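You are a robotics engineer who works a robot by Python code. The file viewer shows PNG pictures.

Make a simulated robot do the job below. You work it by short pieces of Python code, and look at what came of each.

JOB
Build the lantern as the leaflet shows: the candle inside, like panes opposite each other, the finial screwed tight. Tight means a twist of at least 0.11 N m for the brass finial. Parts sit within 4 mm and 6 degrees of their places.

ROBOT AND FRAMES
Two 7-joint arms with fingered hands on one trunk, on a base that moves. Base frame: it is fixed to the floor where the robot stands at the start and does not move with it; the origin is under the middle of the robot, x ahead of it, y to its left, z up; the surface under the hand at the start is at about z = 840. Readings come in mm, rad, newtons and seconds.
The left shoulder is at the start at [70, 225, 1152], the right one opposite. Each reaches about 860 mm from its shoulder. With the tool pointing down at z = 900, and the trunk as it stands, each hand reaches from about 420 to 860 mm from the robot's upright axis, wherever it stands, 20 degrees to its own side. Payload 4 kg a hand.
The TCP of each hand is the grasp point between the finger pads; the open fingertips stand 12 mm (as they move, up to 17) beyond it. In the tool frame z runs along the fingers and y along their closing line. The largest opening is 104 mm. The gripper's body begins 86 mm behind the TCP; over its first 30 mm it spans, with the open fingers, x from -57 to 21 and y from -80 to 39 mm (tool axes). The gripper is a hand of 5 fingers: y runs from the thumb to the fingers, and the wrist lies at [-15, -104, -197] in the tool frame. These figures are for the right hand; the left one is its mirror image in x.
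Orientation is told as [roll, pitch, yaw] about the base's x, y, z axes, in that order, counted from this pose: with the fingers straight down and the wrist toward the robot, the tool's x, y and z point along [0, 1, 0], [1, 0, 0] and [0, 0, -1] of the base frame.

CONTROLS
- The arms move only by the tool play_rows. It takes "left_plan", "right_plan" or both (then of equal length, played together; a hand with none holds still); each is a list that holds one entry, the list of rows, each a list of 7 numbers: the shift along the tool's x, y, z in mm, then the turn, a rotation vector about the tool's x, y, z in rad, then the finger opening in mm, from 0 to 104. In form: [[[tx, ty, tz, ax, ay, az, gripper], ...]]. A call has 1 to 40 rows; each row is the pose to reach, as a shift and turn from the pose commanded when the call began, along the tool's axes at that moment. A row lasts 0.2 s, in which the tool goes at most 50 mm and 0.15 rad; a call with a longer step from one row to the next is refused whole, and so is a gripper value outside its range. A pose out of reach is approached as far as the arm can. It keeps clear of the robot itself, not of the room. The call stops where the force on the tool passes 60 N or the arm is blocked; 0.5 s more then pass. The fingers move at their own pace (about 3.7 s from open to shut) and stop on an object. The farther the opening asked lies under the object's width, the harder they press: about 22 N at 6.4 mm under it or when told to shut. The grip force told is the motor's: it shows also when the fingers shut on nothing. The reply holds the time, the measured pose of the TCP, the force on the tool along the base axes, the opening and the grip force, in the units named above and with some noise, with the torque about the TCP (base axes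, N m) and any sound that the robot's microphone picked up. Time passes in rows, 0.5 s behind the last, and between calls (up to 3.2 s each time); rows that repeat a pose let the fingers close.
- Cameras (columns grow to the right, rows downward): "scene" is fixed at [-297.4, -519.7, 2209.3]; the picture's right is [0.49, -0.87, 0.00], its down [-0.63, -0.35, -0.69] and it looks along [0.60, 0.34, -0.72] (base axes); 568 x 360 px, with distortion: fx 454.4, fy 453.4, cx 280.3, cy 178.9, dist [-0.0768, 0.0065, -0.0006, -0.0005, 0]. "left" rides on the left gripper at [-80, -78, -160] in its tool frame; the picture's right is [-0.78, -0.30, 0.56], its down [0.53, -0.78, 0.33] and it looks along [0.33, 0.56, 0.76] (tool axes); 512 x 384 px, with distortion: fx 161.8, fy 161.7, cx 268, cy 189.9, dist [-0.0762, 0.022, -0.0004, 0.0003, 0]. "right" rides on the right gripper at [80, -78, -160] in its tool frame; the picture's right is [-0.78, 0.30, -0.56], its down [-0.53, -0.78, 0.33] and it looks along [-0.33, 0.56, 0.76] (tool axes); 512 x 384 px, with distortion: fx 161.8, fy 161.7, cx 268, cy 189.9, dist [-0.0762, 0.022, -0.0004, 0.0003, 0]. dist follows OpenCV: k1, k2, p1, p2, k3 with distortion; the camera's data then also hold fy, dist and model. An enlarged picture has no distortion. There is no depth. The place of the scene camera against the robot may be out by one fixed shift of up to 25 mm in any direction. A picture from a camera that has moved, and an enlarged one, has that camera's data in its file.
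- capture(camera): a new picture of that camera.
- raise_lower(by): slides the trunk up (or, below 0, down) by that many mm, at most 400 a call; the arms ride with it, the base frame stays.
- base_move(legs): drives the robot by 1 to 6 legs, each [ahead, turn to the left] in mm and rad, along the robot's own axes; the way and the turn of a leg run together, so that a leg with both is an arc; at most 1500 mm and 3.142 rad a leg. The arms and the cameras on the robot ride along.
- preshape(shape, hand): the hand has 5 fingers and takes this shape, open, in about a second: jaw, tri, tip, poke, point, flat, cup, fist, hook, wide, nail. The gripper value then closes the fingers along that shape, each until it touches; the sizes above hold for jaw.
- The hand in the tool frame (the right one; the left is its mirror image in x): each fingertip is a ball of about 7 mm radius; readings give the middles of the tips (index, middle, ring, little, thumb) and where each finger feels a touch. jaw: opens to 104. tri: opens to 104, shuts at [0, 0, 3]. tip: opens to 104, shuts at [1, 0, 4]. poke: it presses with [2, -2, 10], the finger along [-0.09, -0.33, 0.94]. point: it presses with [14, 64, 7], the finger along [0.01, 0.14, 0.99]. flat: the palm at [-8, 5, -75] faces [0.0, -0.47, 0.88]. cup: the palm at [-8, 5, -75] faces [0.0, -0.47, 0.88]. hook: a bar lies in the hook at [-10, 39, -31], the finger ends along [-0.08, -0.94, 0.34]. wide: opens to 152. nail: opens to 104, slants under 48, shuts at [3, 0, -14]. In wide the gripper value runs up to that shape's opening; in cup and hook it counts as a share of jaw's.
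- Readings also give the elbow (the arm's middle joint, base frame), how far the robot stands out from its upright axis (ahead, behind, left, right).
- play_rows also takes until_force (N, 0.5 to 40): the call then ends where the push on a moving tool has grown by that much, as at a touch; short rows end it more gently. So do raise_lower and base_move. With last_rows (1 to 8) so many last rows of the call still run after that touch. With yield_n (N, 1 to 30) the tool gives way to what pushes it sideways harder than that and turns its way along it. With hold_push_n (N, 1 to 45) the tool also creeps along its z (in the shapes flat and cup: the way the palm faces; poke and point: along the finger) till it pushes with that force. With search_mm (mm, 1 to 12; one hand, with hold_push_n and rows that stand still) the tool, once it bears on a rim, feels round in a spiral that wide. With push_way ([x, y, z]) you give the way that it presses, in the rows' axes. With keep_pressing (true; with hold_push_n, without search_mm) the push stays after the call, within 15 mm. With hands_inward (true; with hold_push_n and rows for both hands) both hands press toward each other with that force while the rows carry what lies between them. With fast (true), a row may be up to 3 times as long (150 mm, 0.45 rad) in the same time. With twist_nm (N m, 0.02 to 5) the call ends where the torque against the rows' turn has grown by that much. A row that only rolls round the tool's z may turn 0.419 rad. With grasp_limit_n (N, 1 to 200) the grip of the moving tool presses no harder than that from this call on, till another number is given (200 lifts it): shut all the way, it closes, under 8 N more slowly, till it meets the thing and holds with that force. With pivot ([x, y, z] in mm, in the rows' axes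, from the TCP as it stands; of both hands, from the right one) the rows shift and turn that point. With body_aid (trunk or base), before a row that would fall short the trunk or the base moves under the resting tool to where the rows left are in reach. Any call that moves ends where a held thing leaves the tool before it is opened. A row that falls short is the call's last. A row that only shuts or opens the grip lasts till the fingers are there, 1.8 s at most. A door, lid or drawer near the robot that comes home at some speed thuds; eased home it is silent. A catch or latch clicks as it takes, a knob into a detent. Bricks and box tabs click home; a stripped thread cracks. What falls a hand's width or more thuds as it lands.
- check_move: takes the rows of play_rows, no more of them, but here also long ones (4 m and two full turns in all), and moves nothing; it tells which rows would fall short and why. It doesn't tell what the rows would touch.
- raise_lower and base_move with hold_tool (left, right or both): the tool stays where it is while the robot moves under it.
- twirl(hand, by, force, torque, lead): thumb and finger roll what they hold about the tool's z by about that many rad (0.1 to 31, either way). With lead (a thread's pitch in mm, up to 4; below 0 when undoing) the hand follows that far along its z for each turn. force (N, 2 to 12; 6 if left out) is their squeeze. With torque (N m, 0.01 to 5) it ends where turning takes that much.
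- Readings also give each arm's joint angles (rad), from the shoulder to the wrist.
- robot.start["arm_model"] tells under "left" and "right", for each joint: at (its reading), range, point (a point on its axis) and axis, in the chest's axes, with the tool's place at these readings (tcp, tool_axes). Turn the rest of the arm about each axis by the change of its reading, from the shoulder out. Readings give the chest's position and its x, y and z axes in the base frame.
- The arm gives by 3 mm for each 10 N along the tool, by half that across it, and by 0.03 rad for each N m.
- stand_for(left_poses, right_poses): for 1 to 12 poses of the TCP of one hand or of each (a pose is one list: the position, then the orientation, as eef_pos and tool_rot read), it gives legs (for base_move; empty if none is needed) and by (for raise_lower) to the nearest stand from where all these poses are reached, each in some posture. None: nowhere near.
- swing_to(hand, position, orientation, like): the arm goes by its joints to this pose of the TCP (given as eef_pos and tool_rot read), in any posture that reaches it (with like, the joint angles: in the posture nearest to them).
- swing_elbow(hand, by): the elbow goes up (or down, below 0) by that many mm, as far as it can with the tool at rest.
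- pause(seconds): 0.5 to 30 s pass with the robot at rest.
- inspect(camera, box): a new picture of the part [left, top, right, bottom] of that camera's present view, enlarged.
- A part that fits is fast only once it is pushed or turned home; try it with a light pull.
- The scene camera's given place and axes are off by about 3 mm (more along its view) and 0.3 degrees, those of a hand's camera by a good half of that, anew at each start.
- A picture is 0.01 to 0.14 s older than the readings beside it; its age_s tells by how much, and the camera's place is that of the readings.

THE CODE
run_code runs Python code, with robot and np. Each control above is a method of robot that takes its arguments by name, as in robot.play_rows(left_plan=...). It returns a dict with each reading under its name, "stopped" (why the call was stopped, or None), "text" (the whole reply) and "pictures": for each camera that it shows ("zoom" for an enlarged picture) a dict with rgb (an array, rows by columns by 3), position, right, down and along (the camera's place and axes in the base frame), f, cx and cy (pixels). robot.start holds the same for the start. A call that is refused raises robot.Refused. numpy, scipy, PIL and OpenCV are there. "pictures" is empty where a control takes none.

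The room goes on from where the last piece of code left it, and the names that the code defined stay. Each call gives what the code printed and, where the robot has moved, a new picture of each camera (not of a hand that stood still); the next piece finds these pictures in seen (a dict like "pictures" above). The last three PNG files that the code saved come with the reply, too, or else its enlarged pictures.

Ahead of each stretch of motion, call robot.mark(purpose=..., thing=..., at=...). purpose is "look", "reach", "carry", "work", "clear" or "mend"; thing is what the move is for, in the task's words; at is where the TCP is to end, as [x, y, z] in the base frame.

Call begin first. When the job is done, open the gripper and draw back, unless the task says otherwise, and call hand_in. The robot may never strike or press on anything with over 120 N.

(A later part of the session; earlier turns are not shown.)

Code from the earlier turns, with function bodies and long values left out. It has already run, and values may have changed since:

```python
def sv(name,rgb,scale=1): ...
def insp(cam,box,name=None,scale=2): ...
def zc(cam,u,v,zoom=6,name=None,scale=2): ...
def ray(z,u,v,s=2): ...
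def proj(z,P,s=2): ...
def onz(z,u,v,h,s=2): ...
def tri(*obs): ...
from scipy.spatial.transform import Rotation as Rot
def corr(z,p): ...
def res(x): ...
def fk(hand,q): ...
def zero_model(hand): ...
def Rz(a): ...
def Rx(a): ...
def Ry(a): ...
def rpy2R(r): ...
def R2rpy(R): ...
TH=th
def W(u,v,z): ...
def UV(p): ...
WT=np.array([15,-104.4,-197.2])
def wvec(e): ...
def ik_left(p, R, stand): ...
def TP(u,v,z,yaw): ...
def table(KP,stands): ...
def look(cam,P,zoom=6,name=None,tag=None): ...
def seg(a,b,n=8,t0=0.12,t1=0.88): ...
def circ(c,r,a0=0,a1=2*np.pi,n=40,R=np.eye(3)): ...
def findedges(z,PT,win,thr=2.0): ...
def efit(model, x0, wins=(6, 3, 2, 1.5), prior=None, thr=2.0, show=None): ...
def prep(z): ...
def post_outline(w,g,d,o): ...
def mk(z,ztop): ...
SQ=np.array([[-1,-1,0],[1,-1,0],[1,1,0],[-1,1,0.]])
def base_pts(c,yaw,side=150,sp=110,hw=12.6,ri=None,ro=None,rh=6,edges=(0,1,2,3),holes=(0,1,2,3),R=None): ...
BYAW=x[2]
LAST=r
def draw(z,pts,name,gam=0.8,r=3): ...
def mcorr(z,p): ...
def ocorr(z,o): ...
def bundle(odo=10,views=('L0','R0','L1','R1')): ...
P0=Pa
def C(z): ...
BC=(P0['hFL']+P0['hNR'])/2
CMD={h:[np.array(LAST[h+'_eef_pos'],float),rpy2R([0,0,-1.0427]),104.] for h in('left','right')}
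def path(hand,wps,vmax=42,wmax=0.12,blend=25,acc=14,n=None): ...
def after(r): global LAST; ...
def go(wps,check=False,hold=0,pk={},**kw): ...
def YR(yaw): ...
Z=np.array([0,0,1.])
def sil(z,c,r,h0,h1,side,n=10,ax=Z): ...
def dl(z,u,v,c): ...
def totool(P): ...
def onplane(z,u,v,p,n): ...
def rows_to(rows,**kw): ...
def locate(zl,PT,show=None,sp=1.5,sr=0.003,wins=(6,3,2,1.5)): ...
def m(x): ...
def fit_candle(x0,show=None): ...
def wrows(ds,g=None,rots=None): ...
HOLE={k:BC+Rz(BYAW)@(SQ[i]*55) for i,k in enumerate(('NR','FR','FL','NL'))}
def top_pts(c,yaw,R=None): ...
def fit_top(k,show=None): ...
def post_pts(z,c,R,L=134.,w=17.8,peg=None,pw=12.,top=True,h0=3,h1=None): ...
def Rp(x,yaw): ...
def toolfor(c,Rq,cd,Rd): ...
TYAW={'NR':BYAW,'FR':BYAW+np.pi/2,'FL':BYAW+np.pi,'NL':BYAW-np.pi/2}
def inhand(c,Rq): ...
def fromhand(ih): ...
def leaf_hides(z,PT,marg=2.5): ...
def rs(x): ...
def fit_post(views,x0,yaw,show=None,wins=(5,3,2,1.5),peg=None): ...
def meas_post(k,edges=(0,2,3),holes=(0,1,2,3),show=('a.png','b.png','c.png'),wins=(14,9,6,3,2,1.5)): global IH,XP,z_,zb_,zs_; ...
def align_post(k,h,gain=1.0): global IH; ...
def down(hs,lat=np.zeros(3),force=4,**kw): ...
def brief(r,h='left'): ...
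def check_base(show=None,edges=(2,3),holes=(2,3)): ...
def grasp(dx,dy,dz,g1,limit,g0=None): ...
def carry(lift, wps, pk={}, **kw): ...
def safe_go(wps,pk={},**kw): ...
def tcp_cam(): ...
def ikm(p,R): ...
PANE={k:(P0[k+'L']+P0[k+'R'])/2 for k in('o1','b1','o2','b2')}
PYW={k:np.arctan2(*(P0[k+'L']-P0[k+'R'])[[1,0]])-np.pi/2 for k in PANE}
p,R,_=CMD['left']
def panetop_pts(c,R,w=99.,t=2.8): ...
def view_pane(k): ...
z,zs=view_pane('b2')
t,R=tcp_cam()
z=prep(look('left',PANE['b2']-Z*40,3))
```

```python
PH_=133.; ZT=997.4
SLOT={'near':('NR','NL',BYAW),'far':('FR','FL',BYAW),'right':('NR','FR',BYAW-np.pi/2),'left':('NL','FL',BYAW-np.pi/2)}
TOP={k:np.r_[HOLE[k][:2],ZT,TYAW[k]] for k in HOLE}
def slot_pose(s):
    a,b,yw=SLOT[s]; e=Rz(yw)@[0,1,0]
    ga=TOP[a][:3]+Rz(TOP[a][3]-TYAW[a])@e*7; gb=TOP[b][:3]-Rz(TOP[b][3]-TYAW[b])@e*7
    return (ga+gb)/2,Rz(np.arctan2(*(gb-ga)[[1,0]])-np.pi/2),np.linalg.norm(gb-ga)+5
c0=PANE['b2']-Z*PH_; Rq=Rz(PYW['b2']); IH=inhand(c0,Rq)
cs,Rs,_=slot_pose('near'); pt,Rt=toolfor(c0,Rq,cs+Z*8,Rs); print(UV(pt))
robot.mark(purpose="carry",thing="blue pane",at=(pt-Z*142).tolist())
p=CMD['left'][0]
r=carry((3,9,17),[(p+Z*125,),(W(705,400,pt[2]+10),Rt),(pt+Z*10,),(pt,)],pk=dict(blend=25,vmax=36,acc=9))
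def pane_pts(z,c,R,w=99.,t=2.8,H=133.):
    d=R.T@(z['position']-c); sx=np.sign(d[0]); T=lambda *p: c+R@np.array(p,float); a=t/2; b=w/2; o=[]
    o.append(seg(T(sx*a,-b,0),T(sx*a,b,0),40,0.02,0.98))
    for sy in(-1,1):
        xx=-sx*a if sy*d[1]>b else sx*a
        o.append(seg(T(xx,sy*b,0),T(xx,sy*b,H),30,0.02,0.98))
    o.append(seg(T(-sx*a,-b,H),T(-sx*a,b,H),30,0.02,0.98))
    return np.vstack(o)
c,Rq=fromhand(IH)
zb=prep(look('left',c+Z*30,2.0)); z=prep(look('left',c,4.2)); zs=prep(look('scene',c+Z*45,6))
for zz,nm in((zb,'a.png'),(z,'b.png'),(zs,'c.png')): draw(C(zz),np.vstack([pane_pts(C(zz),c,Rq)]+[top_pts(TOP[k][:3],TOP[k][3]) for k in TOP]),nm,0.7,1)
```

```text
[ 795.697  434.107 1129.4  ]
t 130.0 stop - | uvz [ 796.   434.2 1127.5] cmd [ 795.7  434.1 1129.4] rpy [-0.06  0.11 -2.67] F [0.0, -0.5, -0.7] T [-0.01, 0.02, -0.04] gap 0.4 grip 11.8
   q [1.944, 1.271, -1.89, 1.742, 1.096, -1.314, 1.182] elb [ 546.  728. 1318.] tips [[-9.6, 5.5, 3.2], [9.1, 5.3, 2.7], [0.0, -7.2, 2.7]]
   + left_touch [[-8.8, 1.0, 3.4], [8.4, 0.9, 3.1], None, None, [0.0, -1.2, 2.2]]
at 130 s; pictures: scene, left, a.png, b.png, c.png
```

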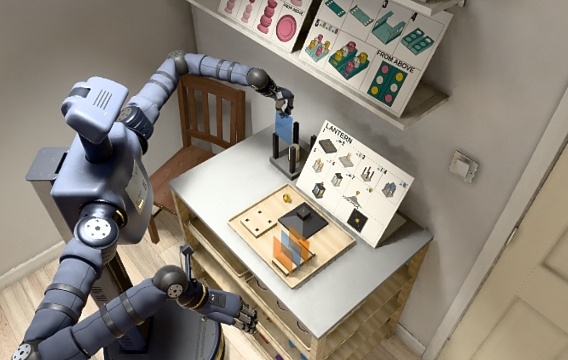

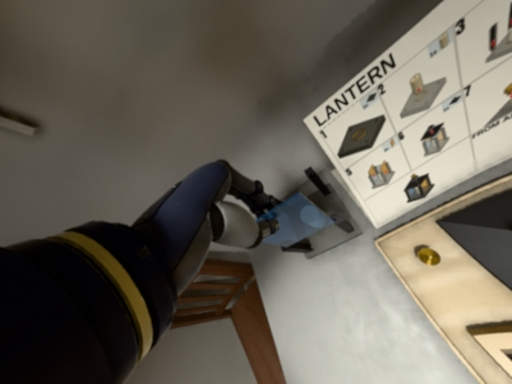

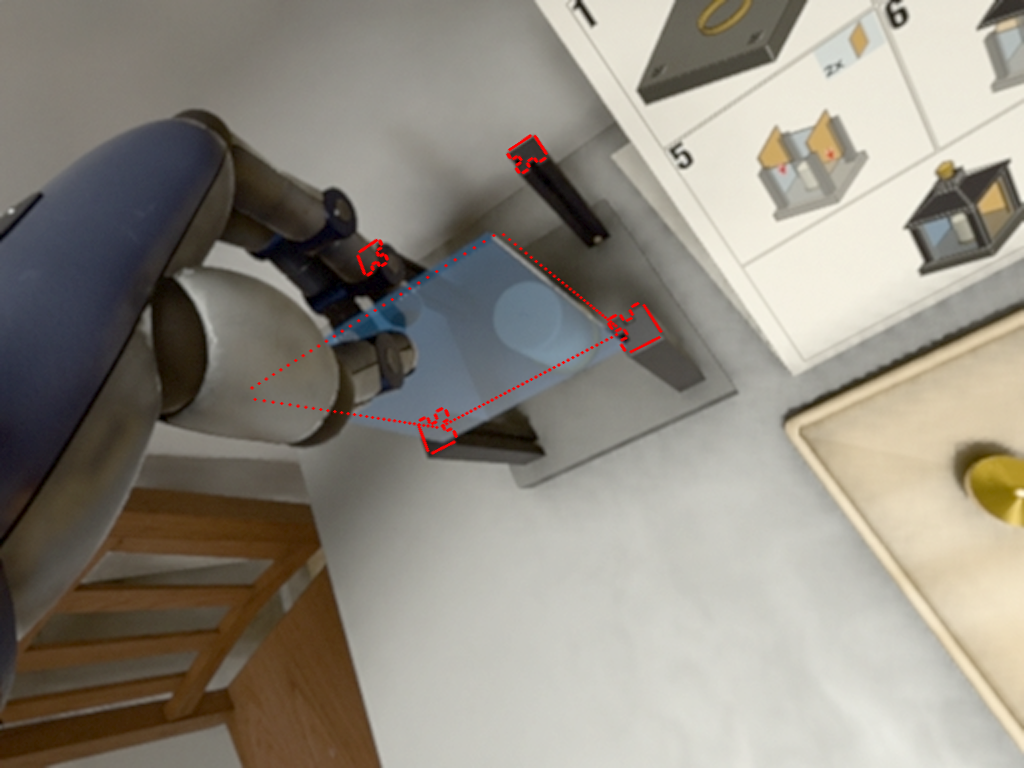

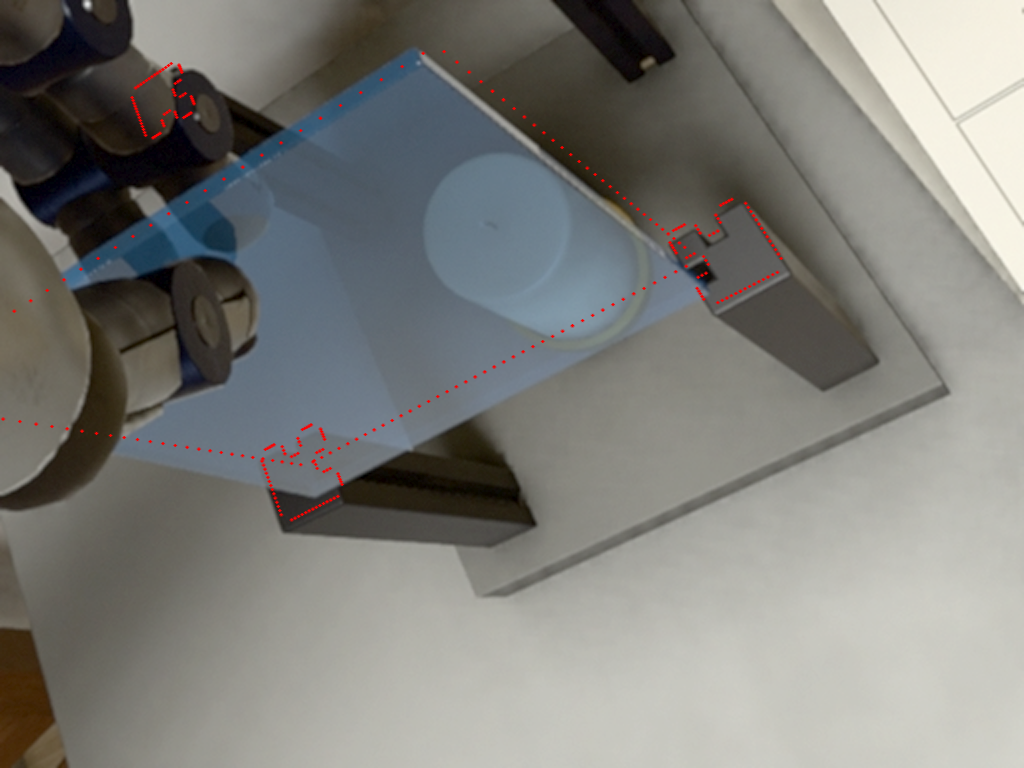

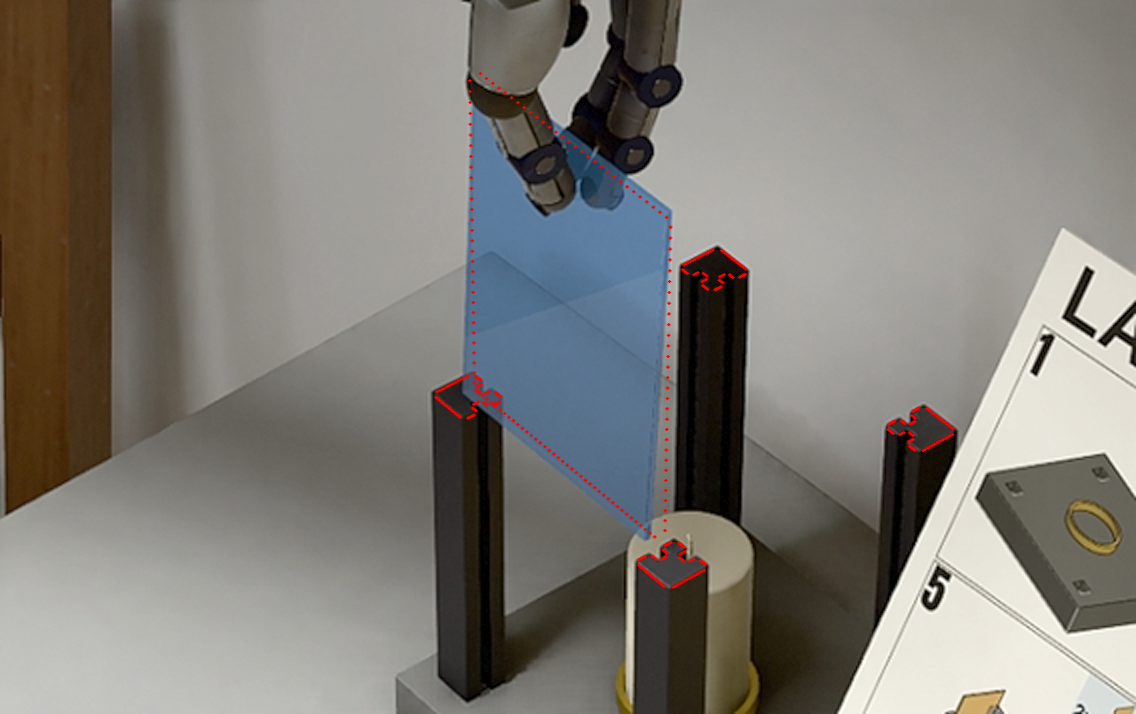

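```python
def hand_spheres():
    tp=np.array(LAST['left_fingertips']); a=tp[4,1]; b=tp[0,1]; S=[]
    def chain(pts):
        pts=np.array(pts,float)
        for i in range(len(pts)-1):
            for t in np.linspace(0,1,4): S.append(pts[i]*(1-t)+pts[i+1]*t)
    chain([(0,a,3,8),(0,a-8,-10,10),(0,a*.7-20,-35,10),(0,a*.5-30,-52,16),(0,a*.3-37,-70,19),(0,-45,-90,17)])
    xs=(-9,9) if LAST['left_shape']=='tri' else (-2,)
    for x in xs: chain([(x,b,4,8),(x,b+12,-3,9.5),(x*1.2,b*.8+22,-30,10),(x*1.3,32,-78,11)])
    for x in(-6,15,40): chain([(x,22,-85,17),(x,-50,-130,19)])
    return np.array(S)
def hand_hides(z,PT,marg=1.5):
    t,R=tcp_cam(); S=hand_spheres(); Cw=t+S[:,:3]@R.T; o=z['position']; D=PT[:,:3]-o; L=np.linalg.norm(D,axis=1); D=D/L[:,None]
    rad=S[:,3]
    if z['cam'][0]=='S': Cw=np.vstack([Cw,t+R@[-80,-78,-160],t+R@WT,t+R@[15,-71,-153]]); rad=np.r_[rad,24,40,42]
    s=D@(Cw-o).T; d2=((Cw-o)**2).sum(1)[None]-s**2
    return ((d2<(rad+marg)**2)&(s<L[:,None]+6)).any(1)
def fit_tops(zl,zs,ks,show=None,extra_hide=None):
    global TOP
    zl=[C(z) for z in zl]; zs=C(zs); PB=base_pts(BC,BYAW,edges=(0,2,3),holes=())
    nom=np.array([np.r_[HOLE[k][:2],TYAW[k]] for k in ks]).ravel()
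    def pts(x): return np.vstack([top_pts(np.r_[x[7+3*i:9+3*i],x[6]],x[9+3*i]) for i in range(len(ks))])
    x0=np.r_[np.zeros(6),ZT,np.array([TOP[k][[0,1,3]] for k in ks]).ravel()]
    def vis(z,PT):
        m=~hand_hides(z,PT)&~leaf_hides(z,PT)
        return m if extra_hide is None else m&~extra_hide(z,PT)
    A=np.vstack([pts(x0),PB]); M=[vis(z,A) for z in zl]; Ms=vis(zs,pts(x0))
    xc,_,_=efit(lambda x:[(corr(z,x),A[m]) for z,m in zip(zl,M)],np.r_[0.8,0.4,-1.4,0,0,0],wins=(8,5,3),prior=lambda x:np.r_[x[:3]/1.5,x[3:]/0.003]*3)
    x0[:6]=xc
    x,sd,q=efit(lambda x:[(corr(z,x[:6]),np.vstack([pts(x),PB])[m]) for z,m in zip(zl,M)]+[(zs,pts(x)[Ms])],x0,wins=(3,2,1.5),
        prior=lambda x:np.r_[x[:3]/1.5,x[3:6]/0.003,(x[6]-ZT)/0.4,(x[7:]-nom)/np.tile([1.5,1.5,0.04],len(ks))]*3,show=show)
    for i,k in enumerate(ks): TOP[k]=np.r_[x[7+3*i:9+3*i],x[6],x[9+3*i]]
    print('cam',(x[:6]*[1,1,1,1e3,1e3,1e3]).round(1),'ztop',x[6].round(2),{k:(UV(TOP[k][:3]-HOLE[k])[:2].round(2).tolist(),round(float(np.degrees(TOP[k][3]-TYAW[k])),1)) for k in ks},q)
    return [corr(z,x[:6]) for z in zl],zs
def meas_pane(s,show=('a.png','b.png','c.png'),wins=(20,14,9,6,3,2,1.5),free=False,tilt0=0):
    global XPN,VIEWS
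    c,Rq=fromhand(IH)
    zb=prep(look('left',c+Z*30,2.2)); z=prep(look('left',c,4.2)); zs=prep(look('scene',c+Z*45,6))
    zl,zs=fit_tops([zb,z],zs,list(TOP)); VIEWS=zl+[zs]
    if tilt0:
        D=Rot.from_rotvec(Rq[:,1]*np.radians(tilt0)).as_matrix(); pv=c+Rq@[0,0,120]; c=pv+D@(c-pv); Rq=D@Rq
    M=[~hand_hides(v,pane_pts(v,c,Rq),3)&~leaf_hides(v,pane_pts(v,c,Rq),5) for v in VIEWS]
    RR=lambda x:Rot.from_rotvec(x[3:6]).as_matrix()@Rq
    x,sd,q=efit(lambda x:[(v,pane_pts(v,x[:3],RR(x),PW_,2.8,PH_)[m]) for v,m in zip(VIEWS,M)],np.r_[c,0,0,0],wins=wins,show=show,thr=3,prior=lambda x:np.r_[(x[2]-c[2])/1.0])
    if free: print('free',efit(lambda x:[(v,pane_pts(v,x[:3],RR(x),x[6],2.8,x[7])[m]) for v,m in zip(VIEWS,M)],np.r_[x,PW_,PH_],wins=(3,2,1.5),thr=3))
    XPN=(x[:3],RR(x)); cs,Rs,span=slot_pose(s)
    ends=[Rs.T@(XPN[0]+XPN[1]@[0,sy*49.5,0]-cs)-[0,sy*49.5,0] for sy in(-1,1)]
    print('ends (across, along, up)',ends[0].round(2),ends[1].round(2),'rot',np.degrees(Rot.from_matrix(Rs.T@XPN[1]).as_rotvec()).round(2),'span',round(span,2),q)
PW_=99.
meas_pane('near',free=True,tilt0=2.5)
```

```text
cam [ 1.5 -0.   0.  -3.6 -1.  -0.2] ztop 997.88 {'NR': ([0.04, 0.28], 1.4), 'FR': ([0.32, -0.06], -0.5), 'FL': ([0.29, 0.47], -0.2), 'NL': ([0.21, 0.73], -0.3)} (0.15892051600576854, 652)
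free (array([ 889.906,  143.99 , 1007.232,   -0.006,    0.023,   -0.001,   98.508,  132.301]), array([0.051, 0.05 , 0.098, 0.001, 0.001, 0.001, 0.12 , 0.211]), (0.14307728178858706, 307))
ends (across, along, up) [-5.48 -0.33  9.82] [-5.54 -0.34  8.3 ] rot [-0.88  3.43  0.01] span 101.46 (0.17186697954571276, 307)
at 130 s; pictures: a.png, b.png, c.png
```

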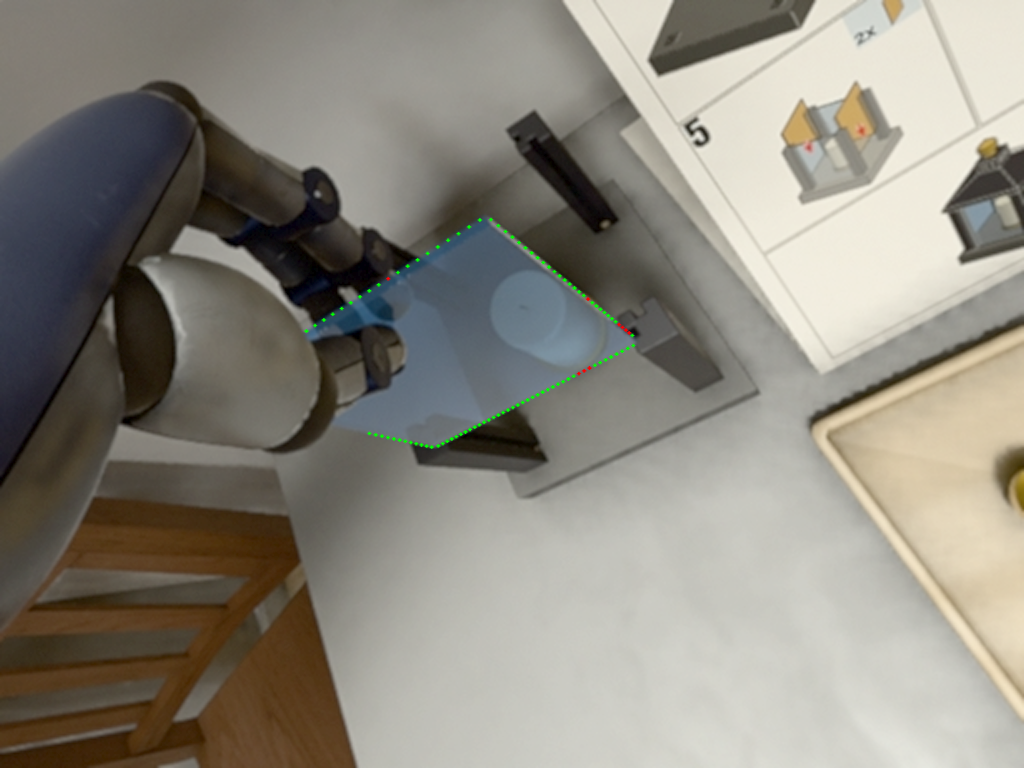

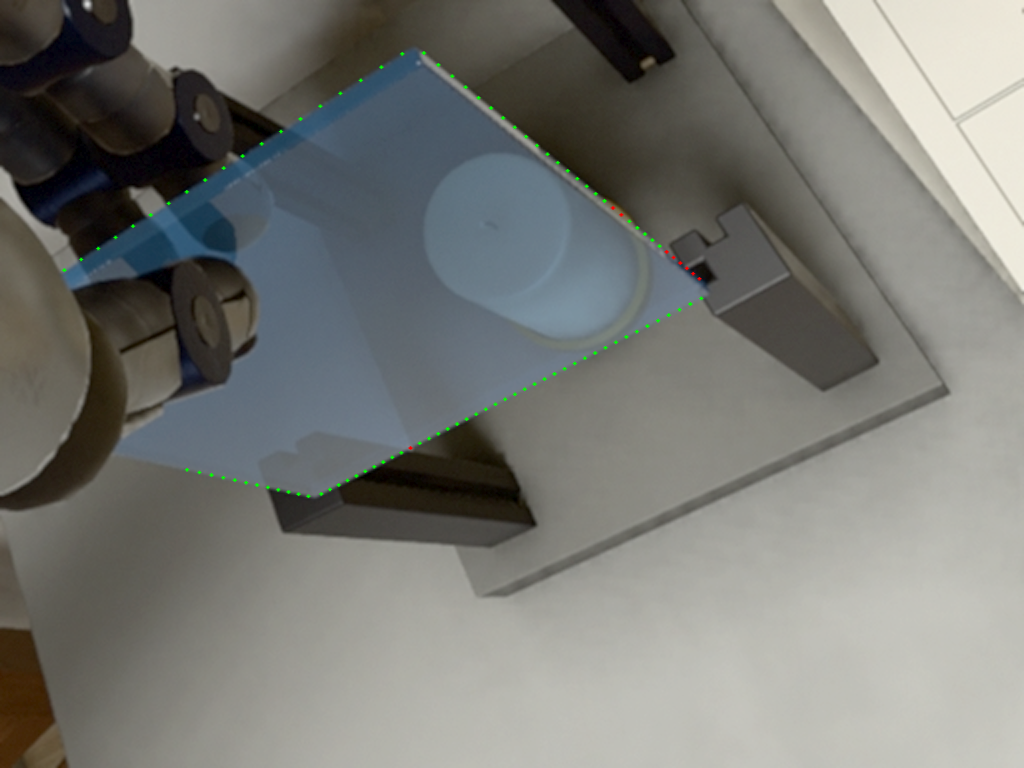

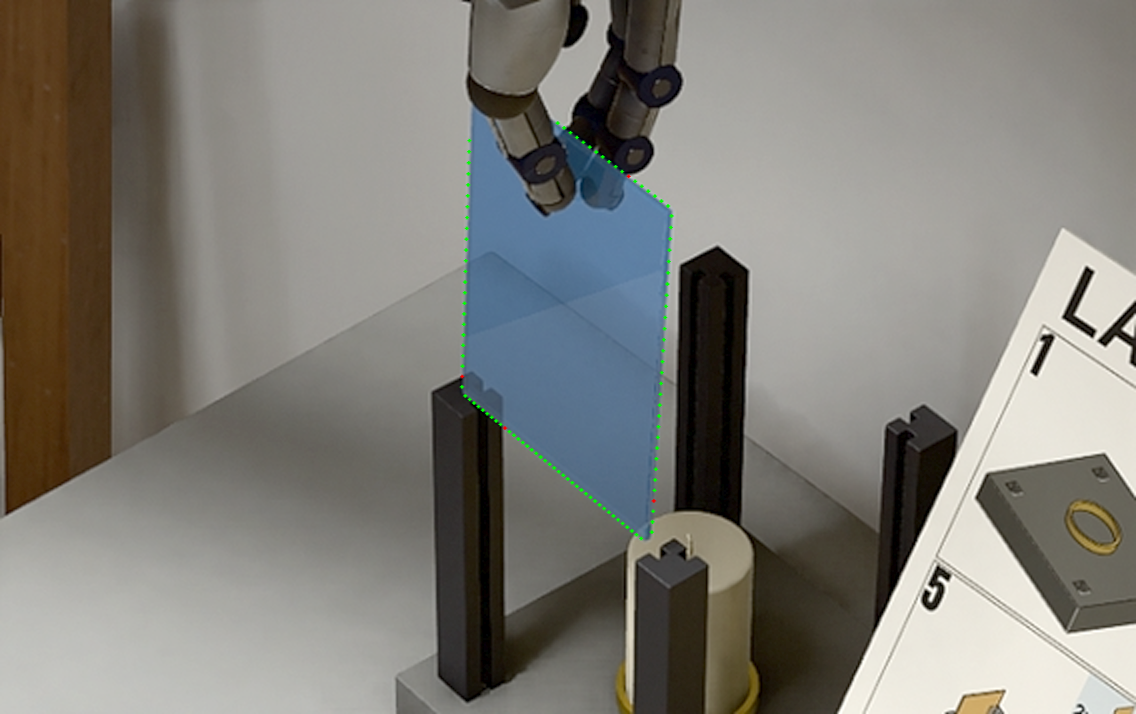

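```python
PW_=98.6; PH_=132.4
def align_pane(s,h):
    global IH
    IH=inhand(*XPN); cs,Rs,_=slot_pose(s); pt,Rt=toolfor(*XPN,cs+Z*h,Rs)
    return go([(pt,Rt)],pk=dict(acc=5))
r=align_pane('near',3); meas_pane('near',show=(None,'b.png','c.png'),wins=(10,6,3,2,1.5))
```

```text
t 131.5 stop - | uvz [ 795.3  433.  1121.7] cmd [ 793.8  432.6 1123.4] rpy [ 0.92 -3.44 -2.55] F [0.0, 0.6, -1.2] T [0.0, 0.0, 0.02] gap 0.3 grip 11.8
   q [1.927, 1.278, -1.901, 1.799, 1.002, -1.312, 1.246] elb [ 549.  732. 1315.] tips [[-8.0, 5.0, 4.2], [9.1, 5.3, 2.7], [0.0, -7.2, 2.7]]
   + left_touch [[-7.9, 1.2, 3.5], [8.8, 0.9, 3.3], None, None, [0.1, -2.9, 3.3]]
cam [ 2.   0.2  0.3 -2.1 -2.4 -0.1] ztop 997.87 {'NR': ([-0.02, 0.08], 1.1), 'FR': ([0.21, -0.2], -0.4), 'FL': ([0.25, 0.37], -0.5), 'NL': ([0.19, 0.62], -0.5)} (0.16265244170467388, 641)
ends (across, along, up) [-2.77  5.9   0.03] [-2.8   5.78  4.92] rot [2.83 1.28 0.05] span 101.56 (0.1656253204823446, 300)
at 131 s; pictures: scene, left, b.png, c.png
```

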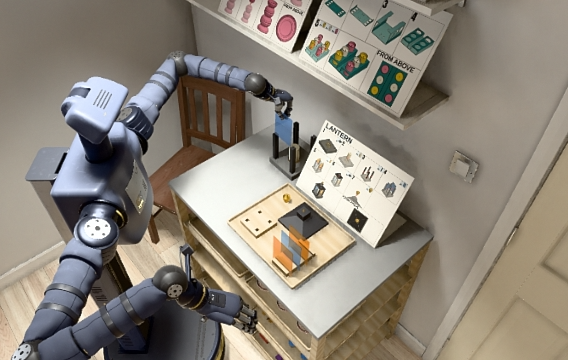

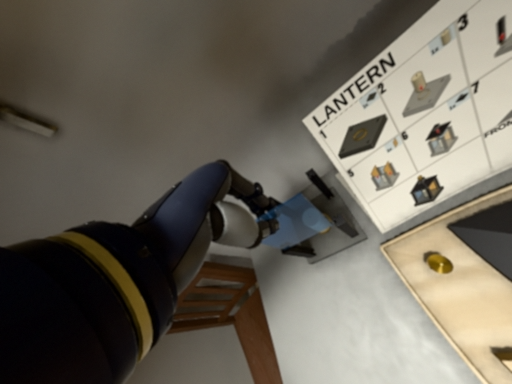

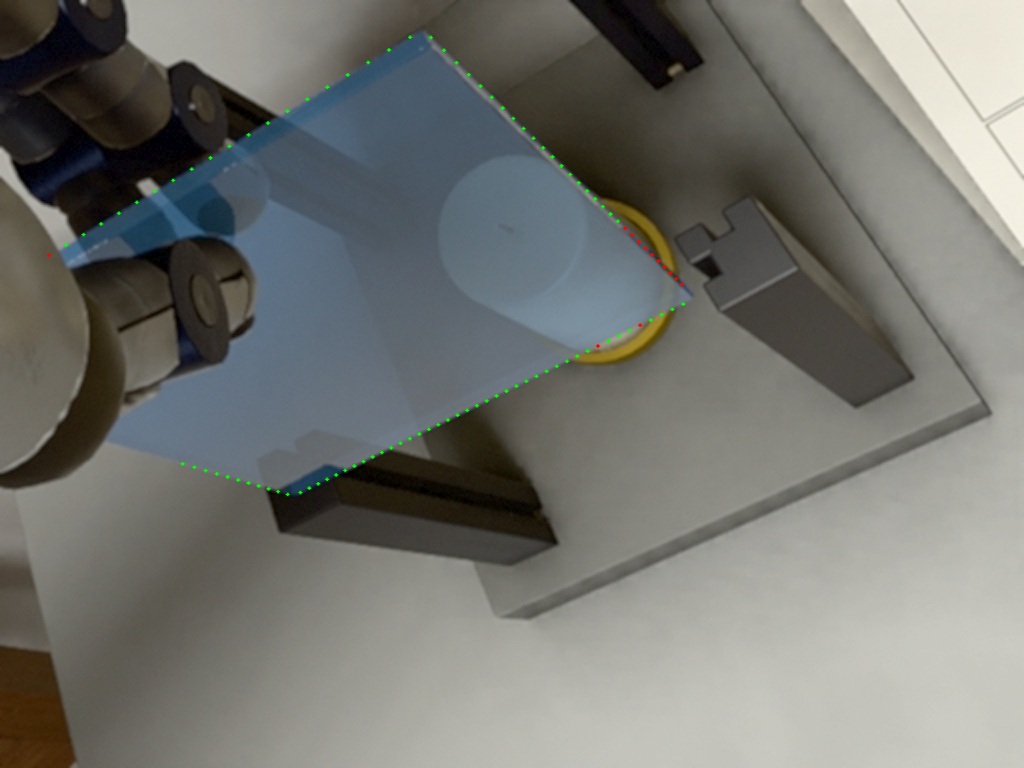

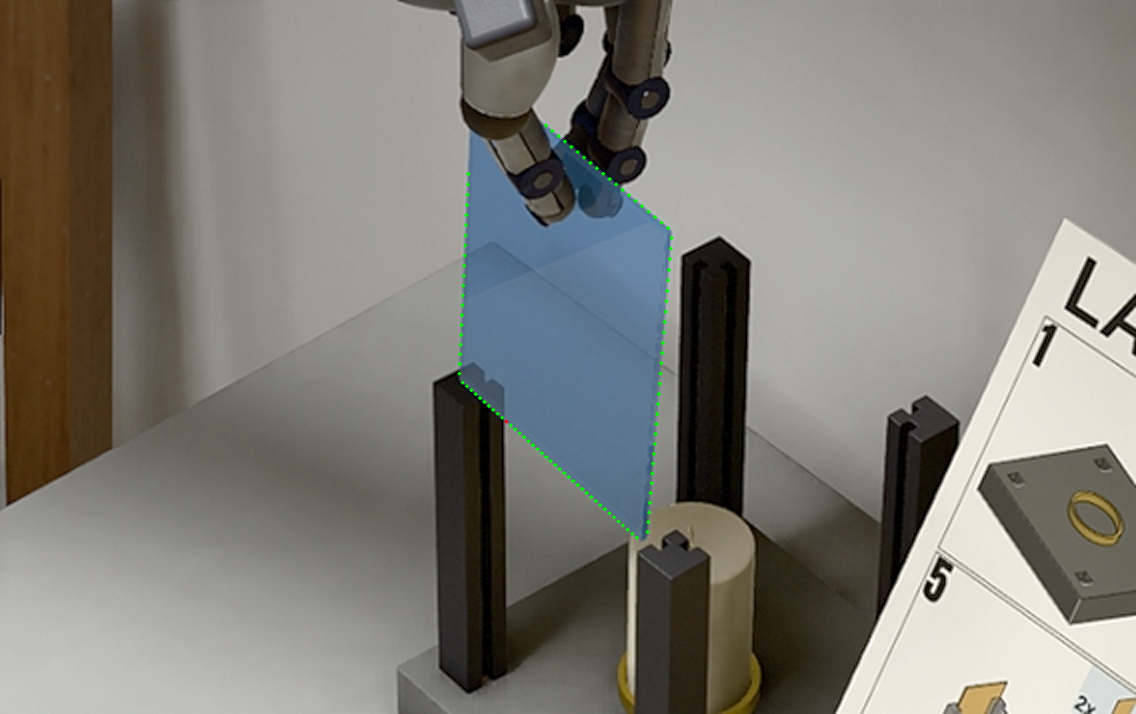

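```python
r=align_pane('near',3.5); meas_pane('near',show=(None,'b.png','c.png'),wins=(14,10,6,3,2,1.5))
```

```text
t 132.5 stop - | uvz [ 794.2  434.5 1122.4] cmd [ 793.8  432.9 1124.7] rpy [-1.83 -4.58 -2.38] F [-0.1, -1.0, -0.8] T [0.0, 0.05, -0.01] gap 0.3 grip 11.7
   q [1.92, 1.312, -1.892, 1.826, 0.984, -1.271, 1.272] elb [ 542.  742. 1309.] tips [[-8.0, 5.0, 4.2], [9.1, 5.3, 2.7], [0.0, -7.2, 2.7]]
   + left_touch [[-8.0, 1.5, 4.4], [9.6, 1.4, 2.5], None, None, [0.4, -2.0, 2.8]]
cam [ 0.3  1.6  0.2 -1.7 -0.2  0.2] ztop 998.02 {'NR': ([0.07, 0.06], 1.1), 'FR': ([0.22, -0.22], -0.2), 'FL': ([0.17, 0.2], -0.3), 'NL': ([0.27, 0.46], -0.6)} (0.16188387986116723, 662)
ends (across, along, up) [0.03 1.42 1.92] [-0.26  1.42  2.23] rot [0.18 0.29 0.17] span 101.41 (0.1751962003302622, 302)
at 133 s; pictures: scene, b.png, c.png
```

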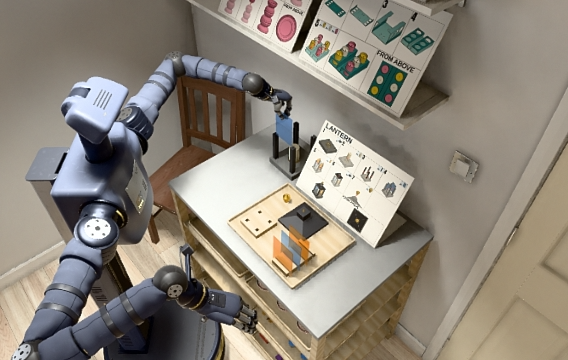

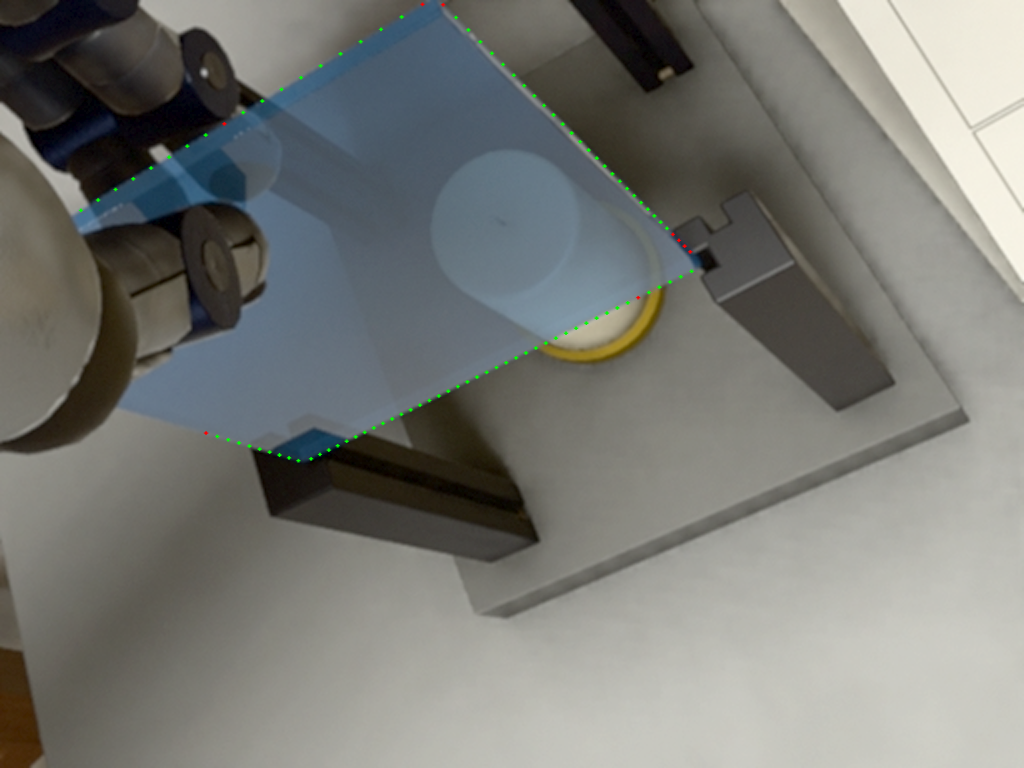

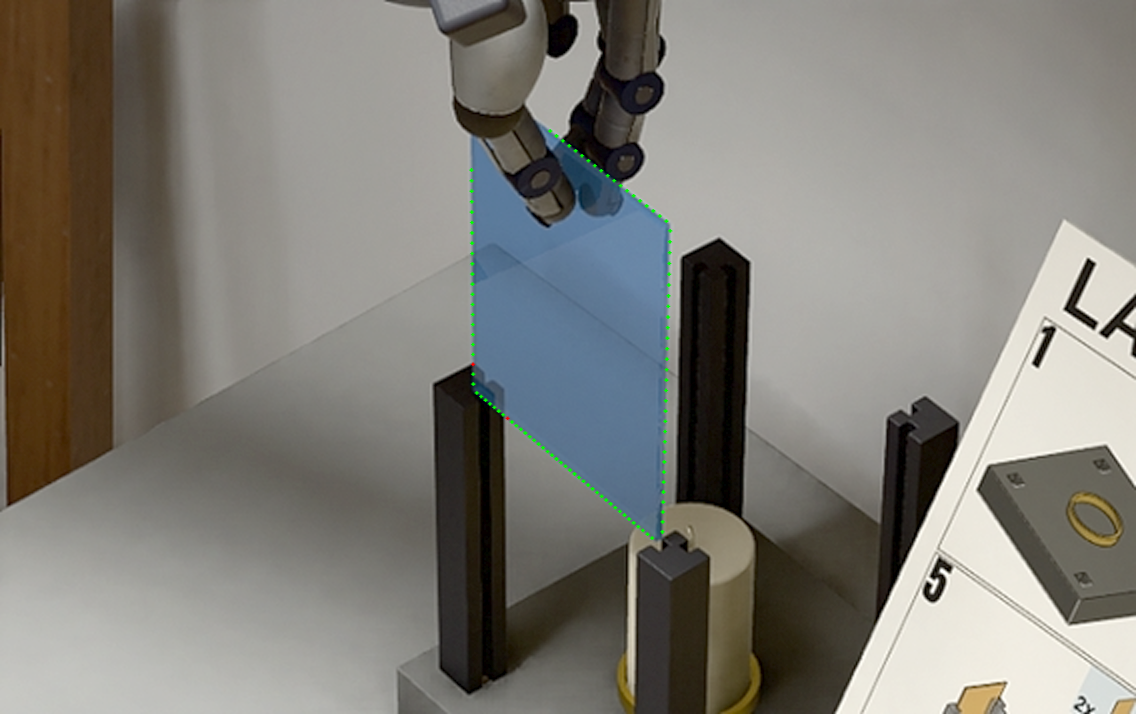

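```python
def feed(s,hs=(0.2,1.2,3,5.5,9,13,16)):
    global IH
    IH=inhand(*XPN); cs,Rs,_=slot_pose(s); lat=(cs-XPN[0])*[1,1,0]*0.9
    return down(hs,lat,2.5)
r=feed('near'); meas_pane('near',show=(None,'b.png','c.png'),wins=(10,6,3,2,1.5))
```

```text
t 134.3 stop - | uvz [ 793.7  431.5 1105.1] cmd [ 793.9  431.6 1108.7] rpy [-1.83 -4.58 -2.38] F [0.2, -0.7, -0.5] T [0.0, -0.01, -0.01] gap 0.3 grip 11.7
   q [1.885, 1.307, -1.902, 1.824, 0.958, -1.241, 1.302] elb [ 547.  741. 1308.] tips [[-8.8, 5.0, 4.7], [8.4, 6.0, 3.7], [0.0, -7.2, 2.7]]
   + left_touch [[-7.8, -0.1, 3.8], [8.6, 0.6, 3.7], None, None, [-0.2, -1.4, 2.6]]
went down 17.3
cam [ 1.5  1.3 -0.8 -0.4  1.1 -1. ] ztop 997.54 {'NR': ([-1.59, -1.8], 0.2), 'FR': ([0.35, 0.34], -0.3), 'FL': ([0.46, 0.67], -0.4), 'NL': ([0.4, 1.2], -0.9)} (0.1658381442313856, 645)
ends (across, along, up) [ -0.51  -2.35 -12.78] [  1.16  -2.38 -14.66] rot [-1.09  0.4  -0.97] span 104.1 (0.14997230549907856, 288)
at 134 s; pictures: scene, left, b.png, c.png
```

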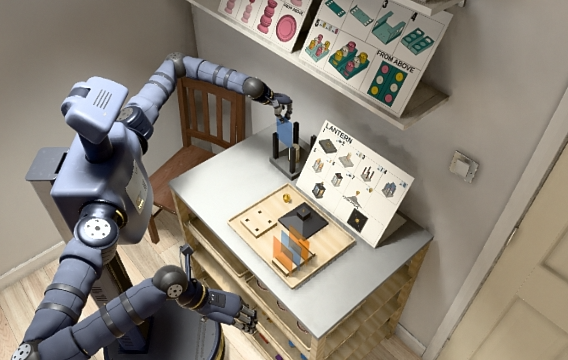

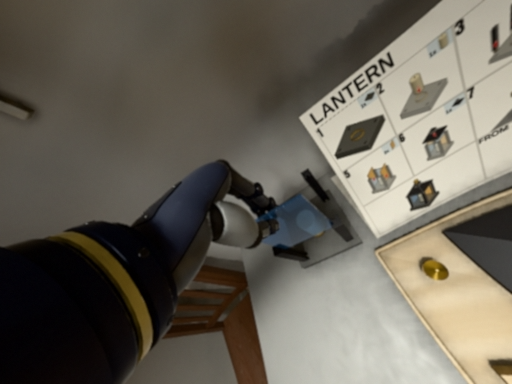

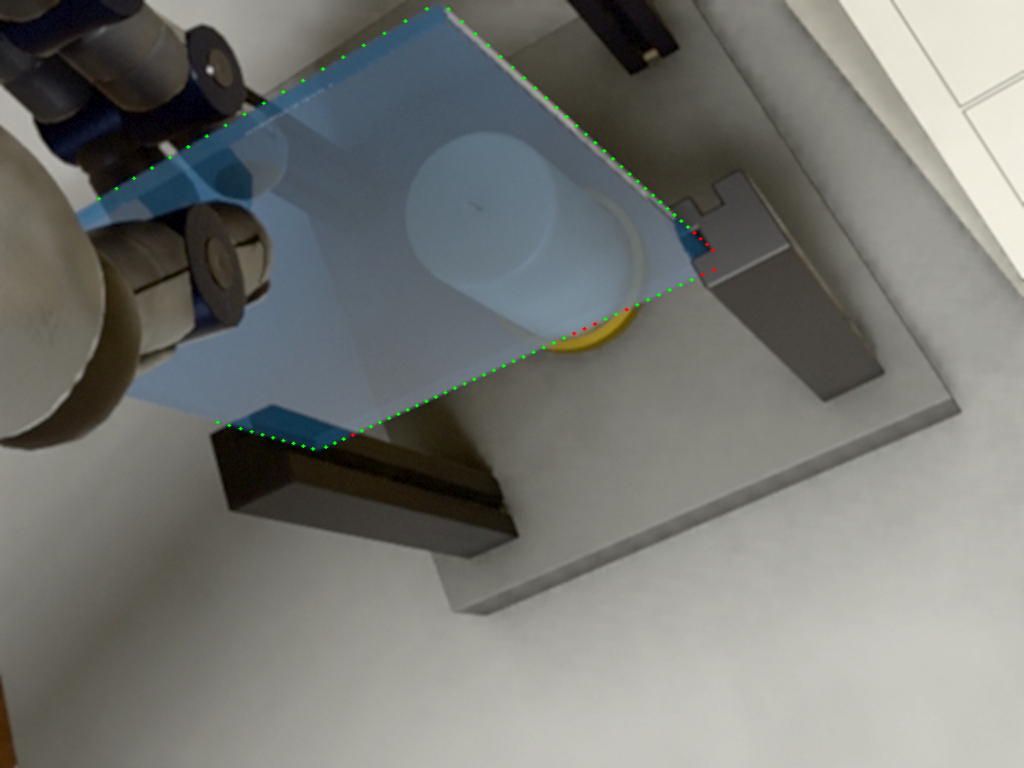

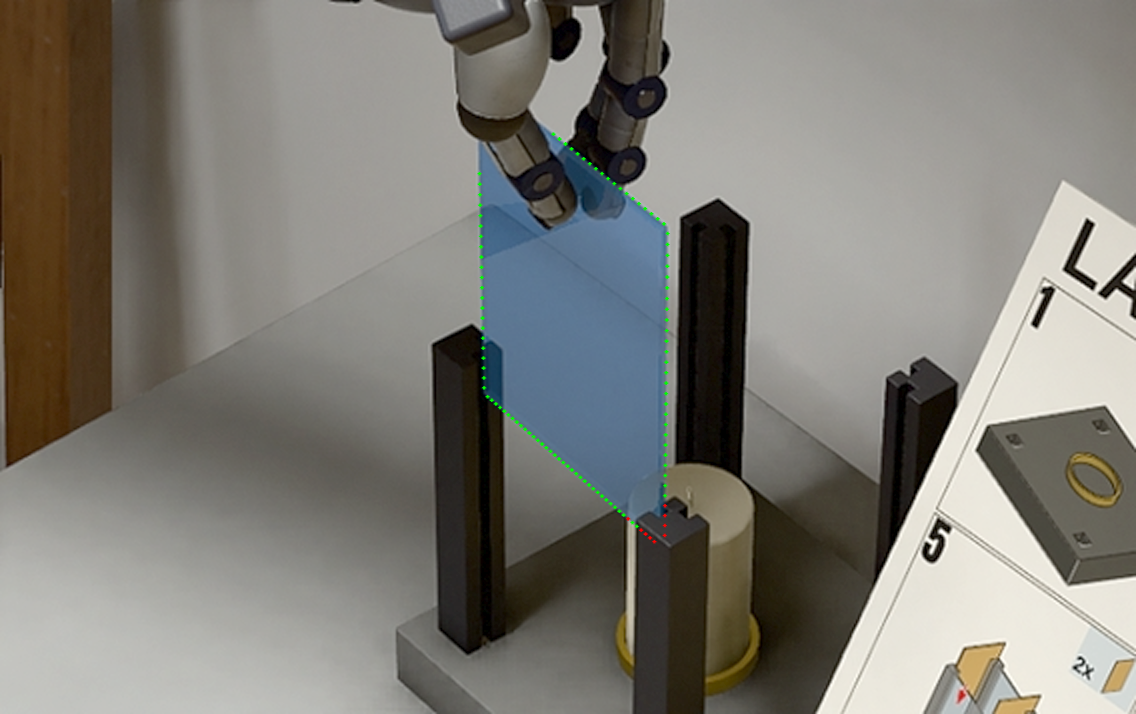

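```python
def nominal(s):
    a,b,yw=SLOT[s]; return np.r_[((HOLE[a]+HOLE[b])/2+W(0.2,0.25,0))[:2],997.8],Rz(yw)
def square_up(s,dz=2):
    global IH
    IH=inhand(*XPN); cs,Rs=nominal(s); c=XPN[0]; l=Rs.T@(c-cs)
    p1,R1=toolfor(*XPN,cs+Rs@[0,l[1],l[2]-dz/2],Rs); p2,R2=toolfor(*XPN,cs+Rs@[0,0,l[2]-dz],Rs)
    return go([(p1,R1),(p2,R2)],pk=dict(acc=3,vmax=5,blend=0))
r=square_up('near'); meas_pane('near',show=(None,'b.png','c.png'),wins=(10,6,3,2,1.5))
```

```text
t 135.3 stop - | uvz [ 794.2  433.1 1105.3] cmd [ 793.6  432.2 1106.7] rpy [-1.15 -5.16 -0.55] F [0.4, 1.2, -1.2] T [0.01, 0.02, 0.03] gap 0.3 grip 12.3
   q [1.929, 1.293, -1.962, 1.833, 0.941, -1.262, 1.354] elb [ 547.  734. 1310.] tips [[-8.8, 5.0, 4.7], [8.4, 6.0, 3.7], [0.0, -7.2, 2.7]]
   + left_touch [[-8.0, 0.4, 3.8], [8.5, 0.8, 3.1], None, None, [-0.3, -2.2, 3.6]]
cam [ 0.3  1.  -0.8 -3.6 -0.4 -1. ] ztop 997.81 {'NR': ([-0.03, -1.18], 1.0), 'FR': ([0.36, -0.02], -0.4), 'FL': ([0.24, 0.46], -0.8), 'NL': ([0.18, 0.75], -0.2)} (0.165293860117931, 608)
ends (across, along, up) [ -0.66  -0.73 -14.21] [ -0.46  -0.73 -15.26] rot [-0.61  0.09 -0.12] span 102.94 (0.1655813128831522, 290)
at 135 s; pictures: scene, b.png, c.png
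```

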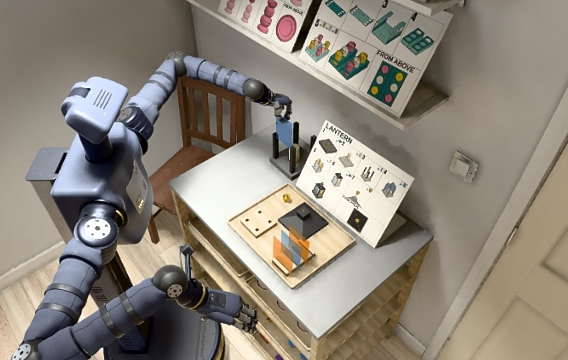

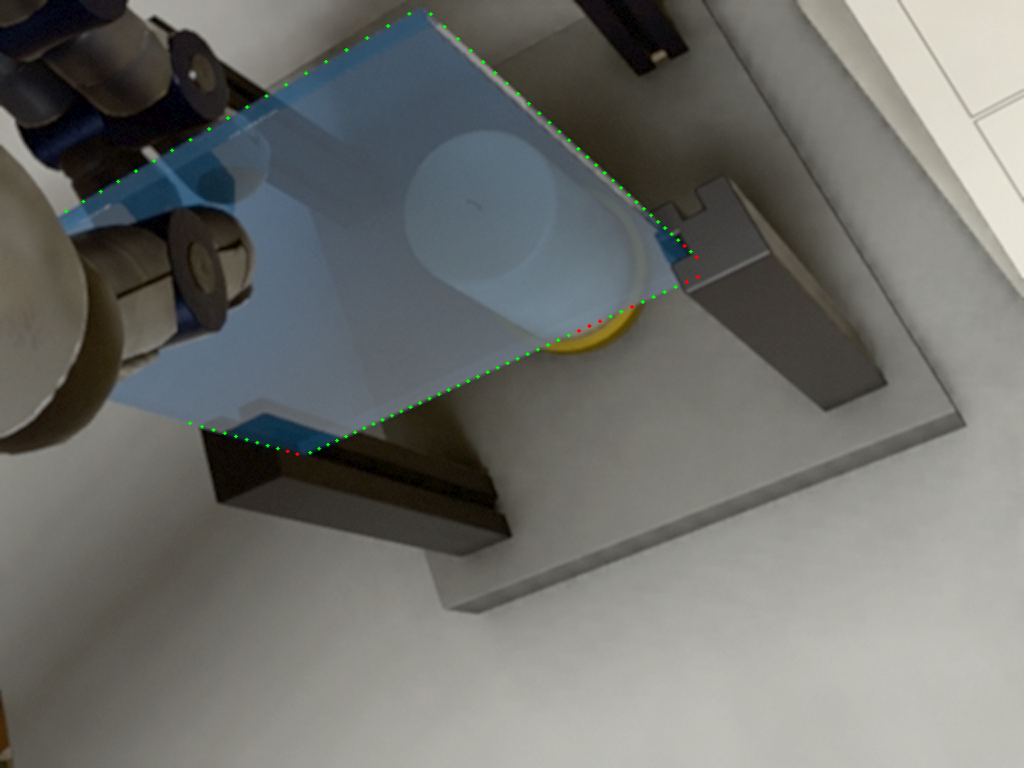

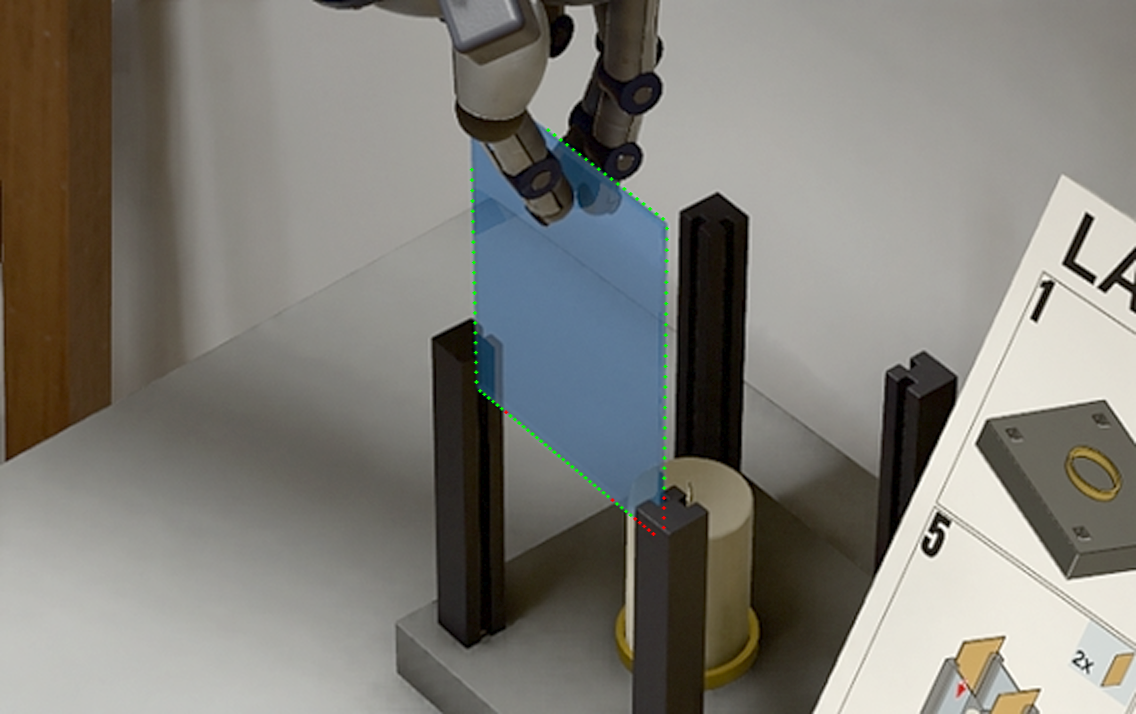

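```python
def slide(s,force=4.5):
    global IH
    IH=inhand(*XPN); cs,Rs=nominal(s); c,Rq=XPN
    l0=(cs-c)*[1,1,0]*0.7; l1=(cs-(c+Rq@[0,0,120]))*[1,1,0]*0.7; H=c[2]-863.0
    hs=np.r_[2,np.arange(6,H-6,5),H-4,H-1.5,H+1,H+3.5]; zm=LAST['left_eef_pos'][2]
    r=rows_to(wrows([l0+(l1-l0)*min(h/H,1)-Z*h for h in hs]),until_force=force)
    if r['stopped']: CMD['left'][0][2]=r['left_eef_pos'][2]
    print('went down',round(zm-r['left_eef_pos'][2],1),'of',round(H,1))
    z=prep(look('left',cs-Z*50,2.4)); zs=prep(look('scene',cs-Z*60,6)); c=np.r_[cs[:2],863.1]
    for zz,nm in((z,'a.png'),(zs,'b.png')): draw(C(zz),pane_pts(C(zz),c,Rs,PW_,2.8,PH_)[::3],nm,0.7,1)
    return r
r=slide('near')
```

```text
t 141.4 stop stopped in row 27 (left hand): the force on the tool changed by as much as was asked; the  | uvz [794.6 432.  985.9] cmd [794.  432.1 983.1] rpy [-1.15 -5.16 -0.55] F [0.2, -0.2, 1.0] T [-0.02, -0.02, -0.01] gap 0.3 grip 12.3
   q [1.7, 1.234, -2.068, 1.772, 0.731, -1.047, 1.595] elb [ 560.  714. 1289.] tips [[-8.8, 5.0, 4.7], [8.4, 6.0, 3.7], [0.0, -7.2, 2.7]]
   + left_touch [[-7.5, 0.4, 3.5], [9.0, 0.7, 2.9], None, None, [-1.0, -2.1, 2.7]]
went down 119.4 of 120.1
at 141 s; pictures: scene, left, a.png, b.png
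```

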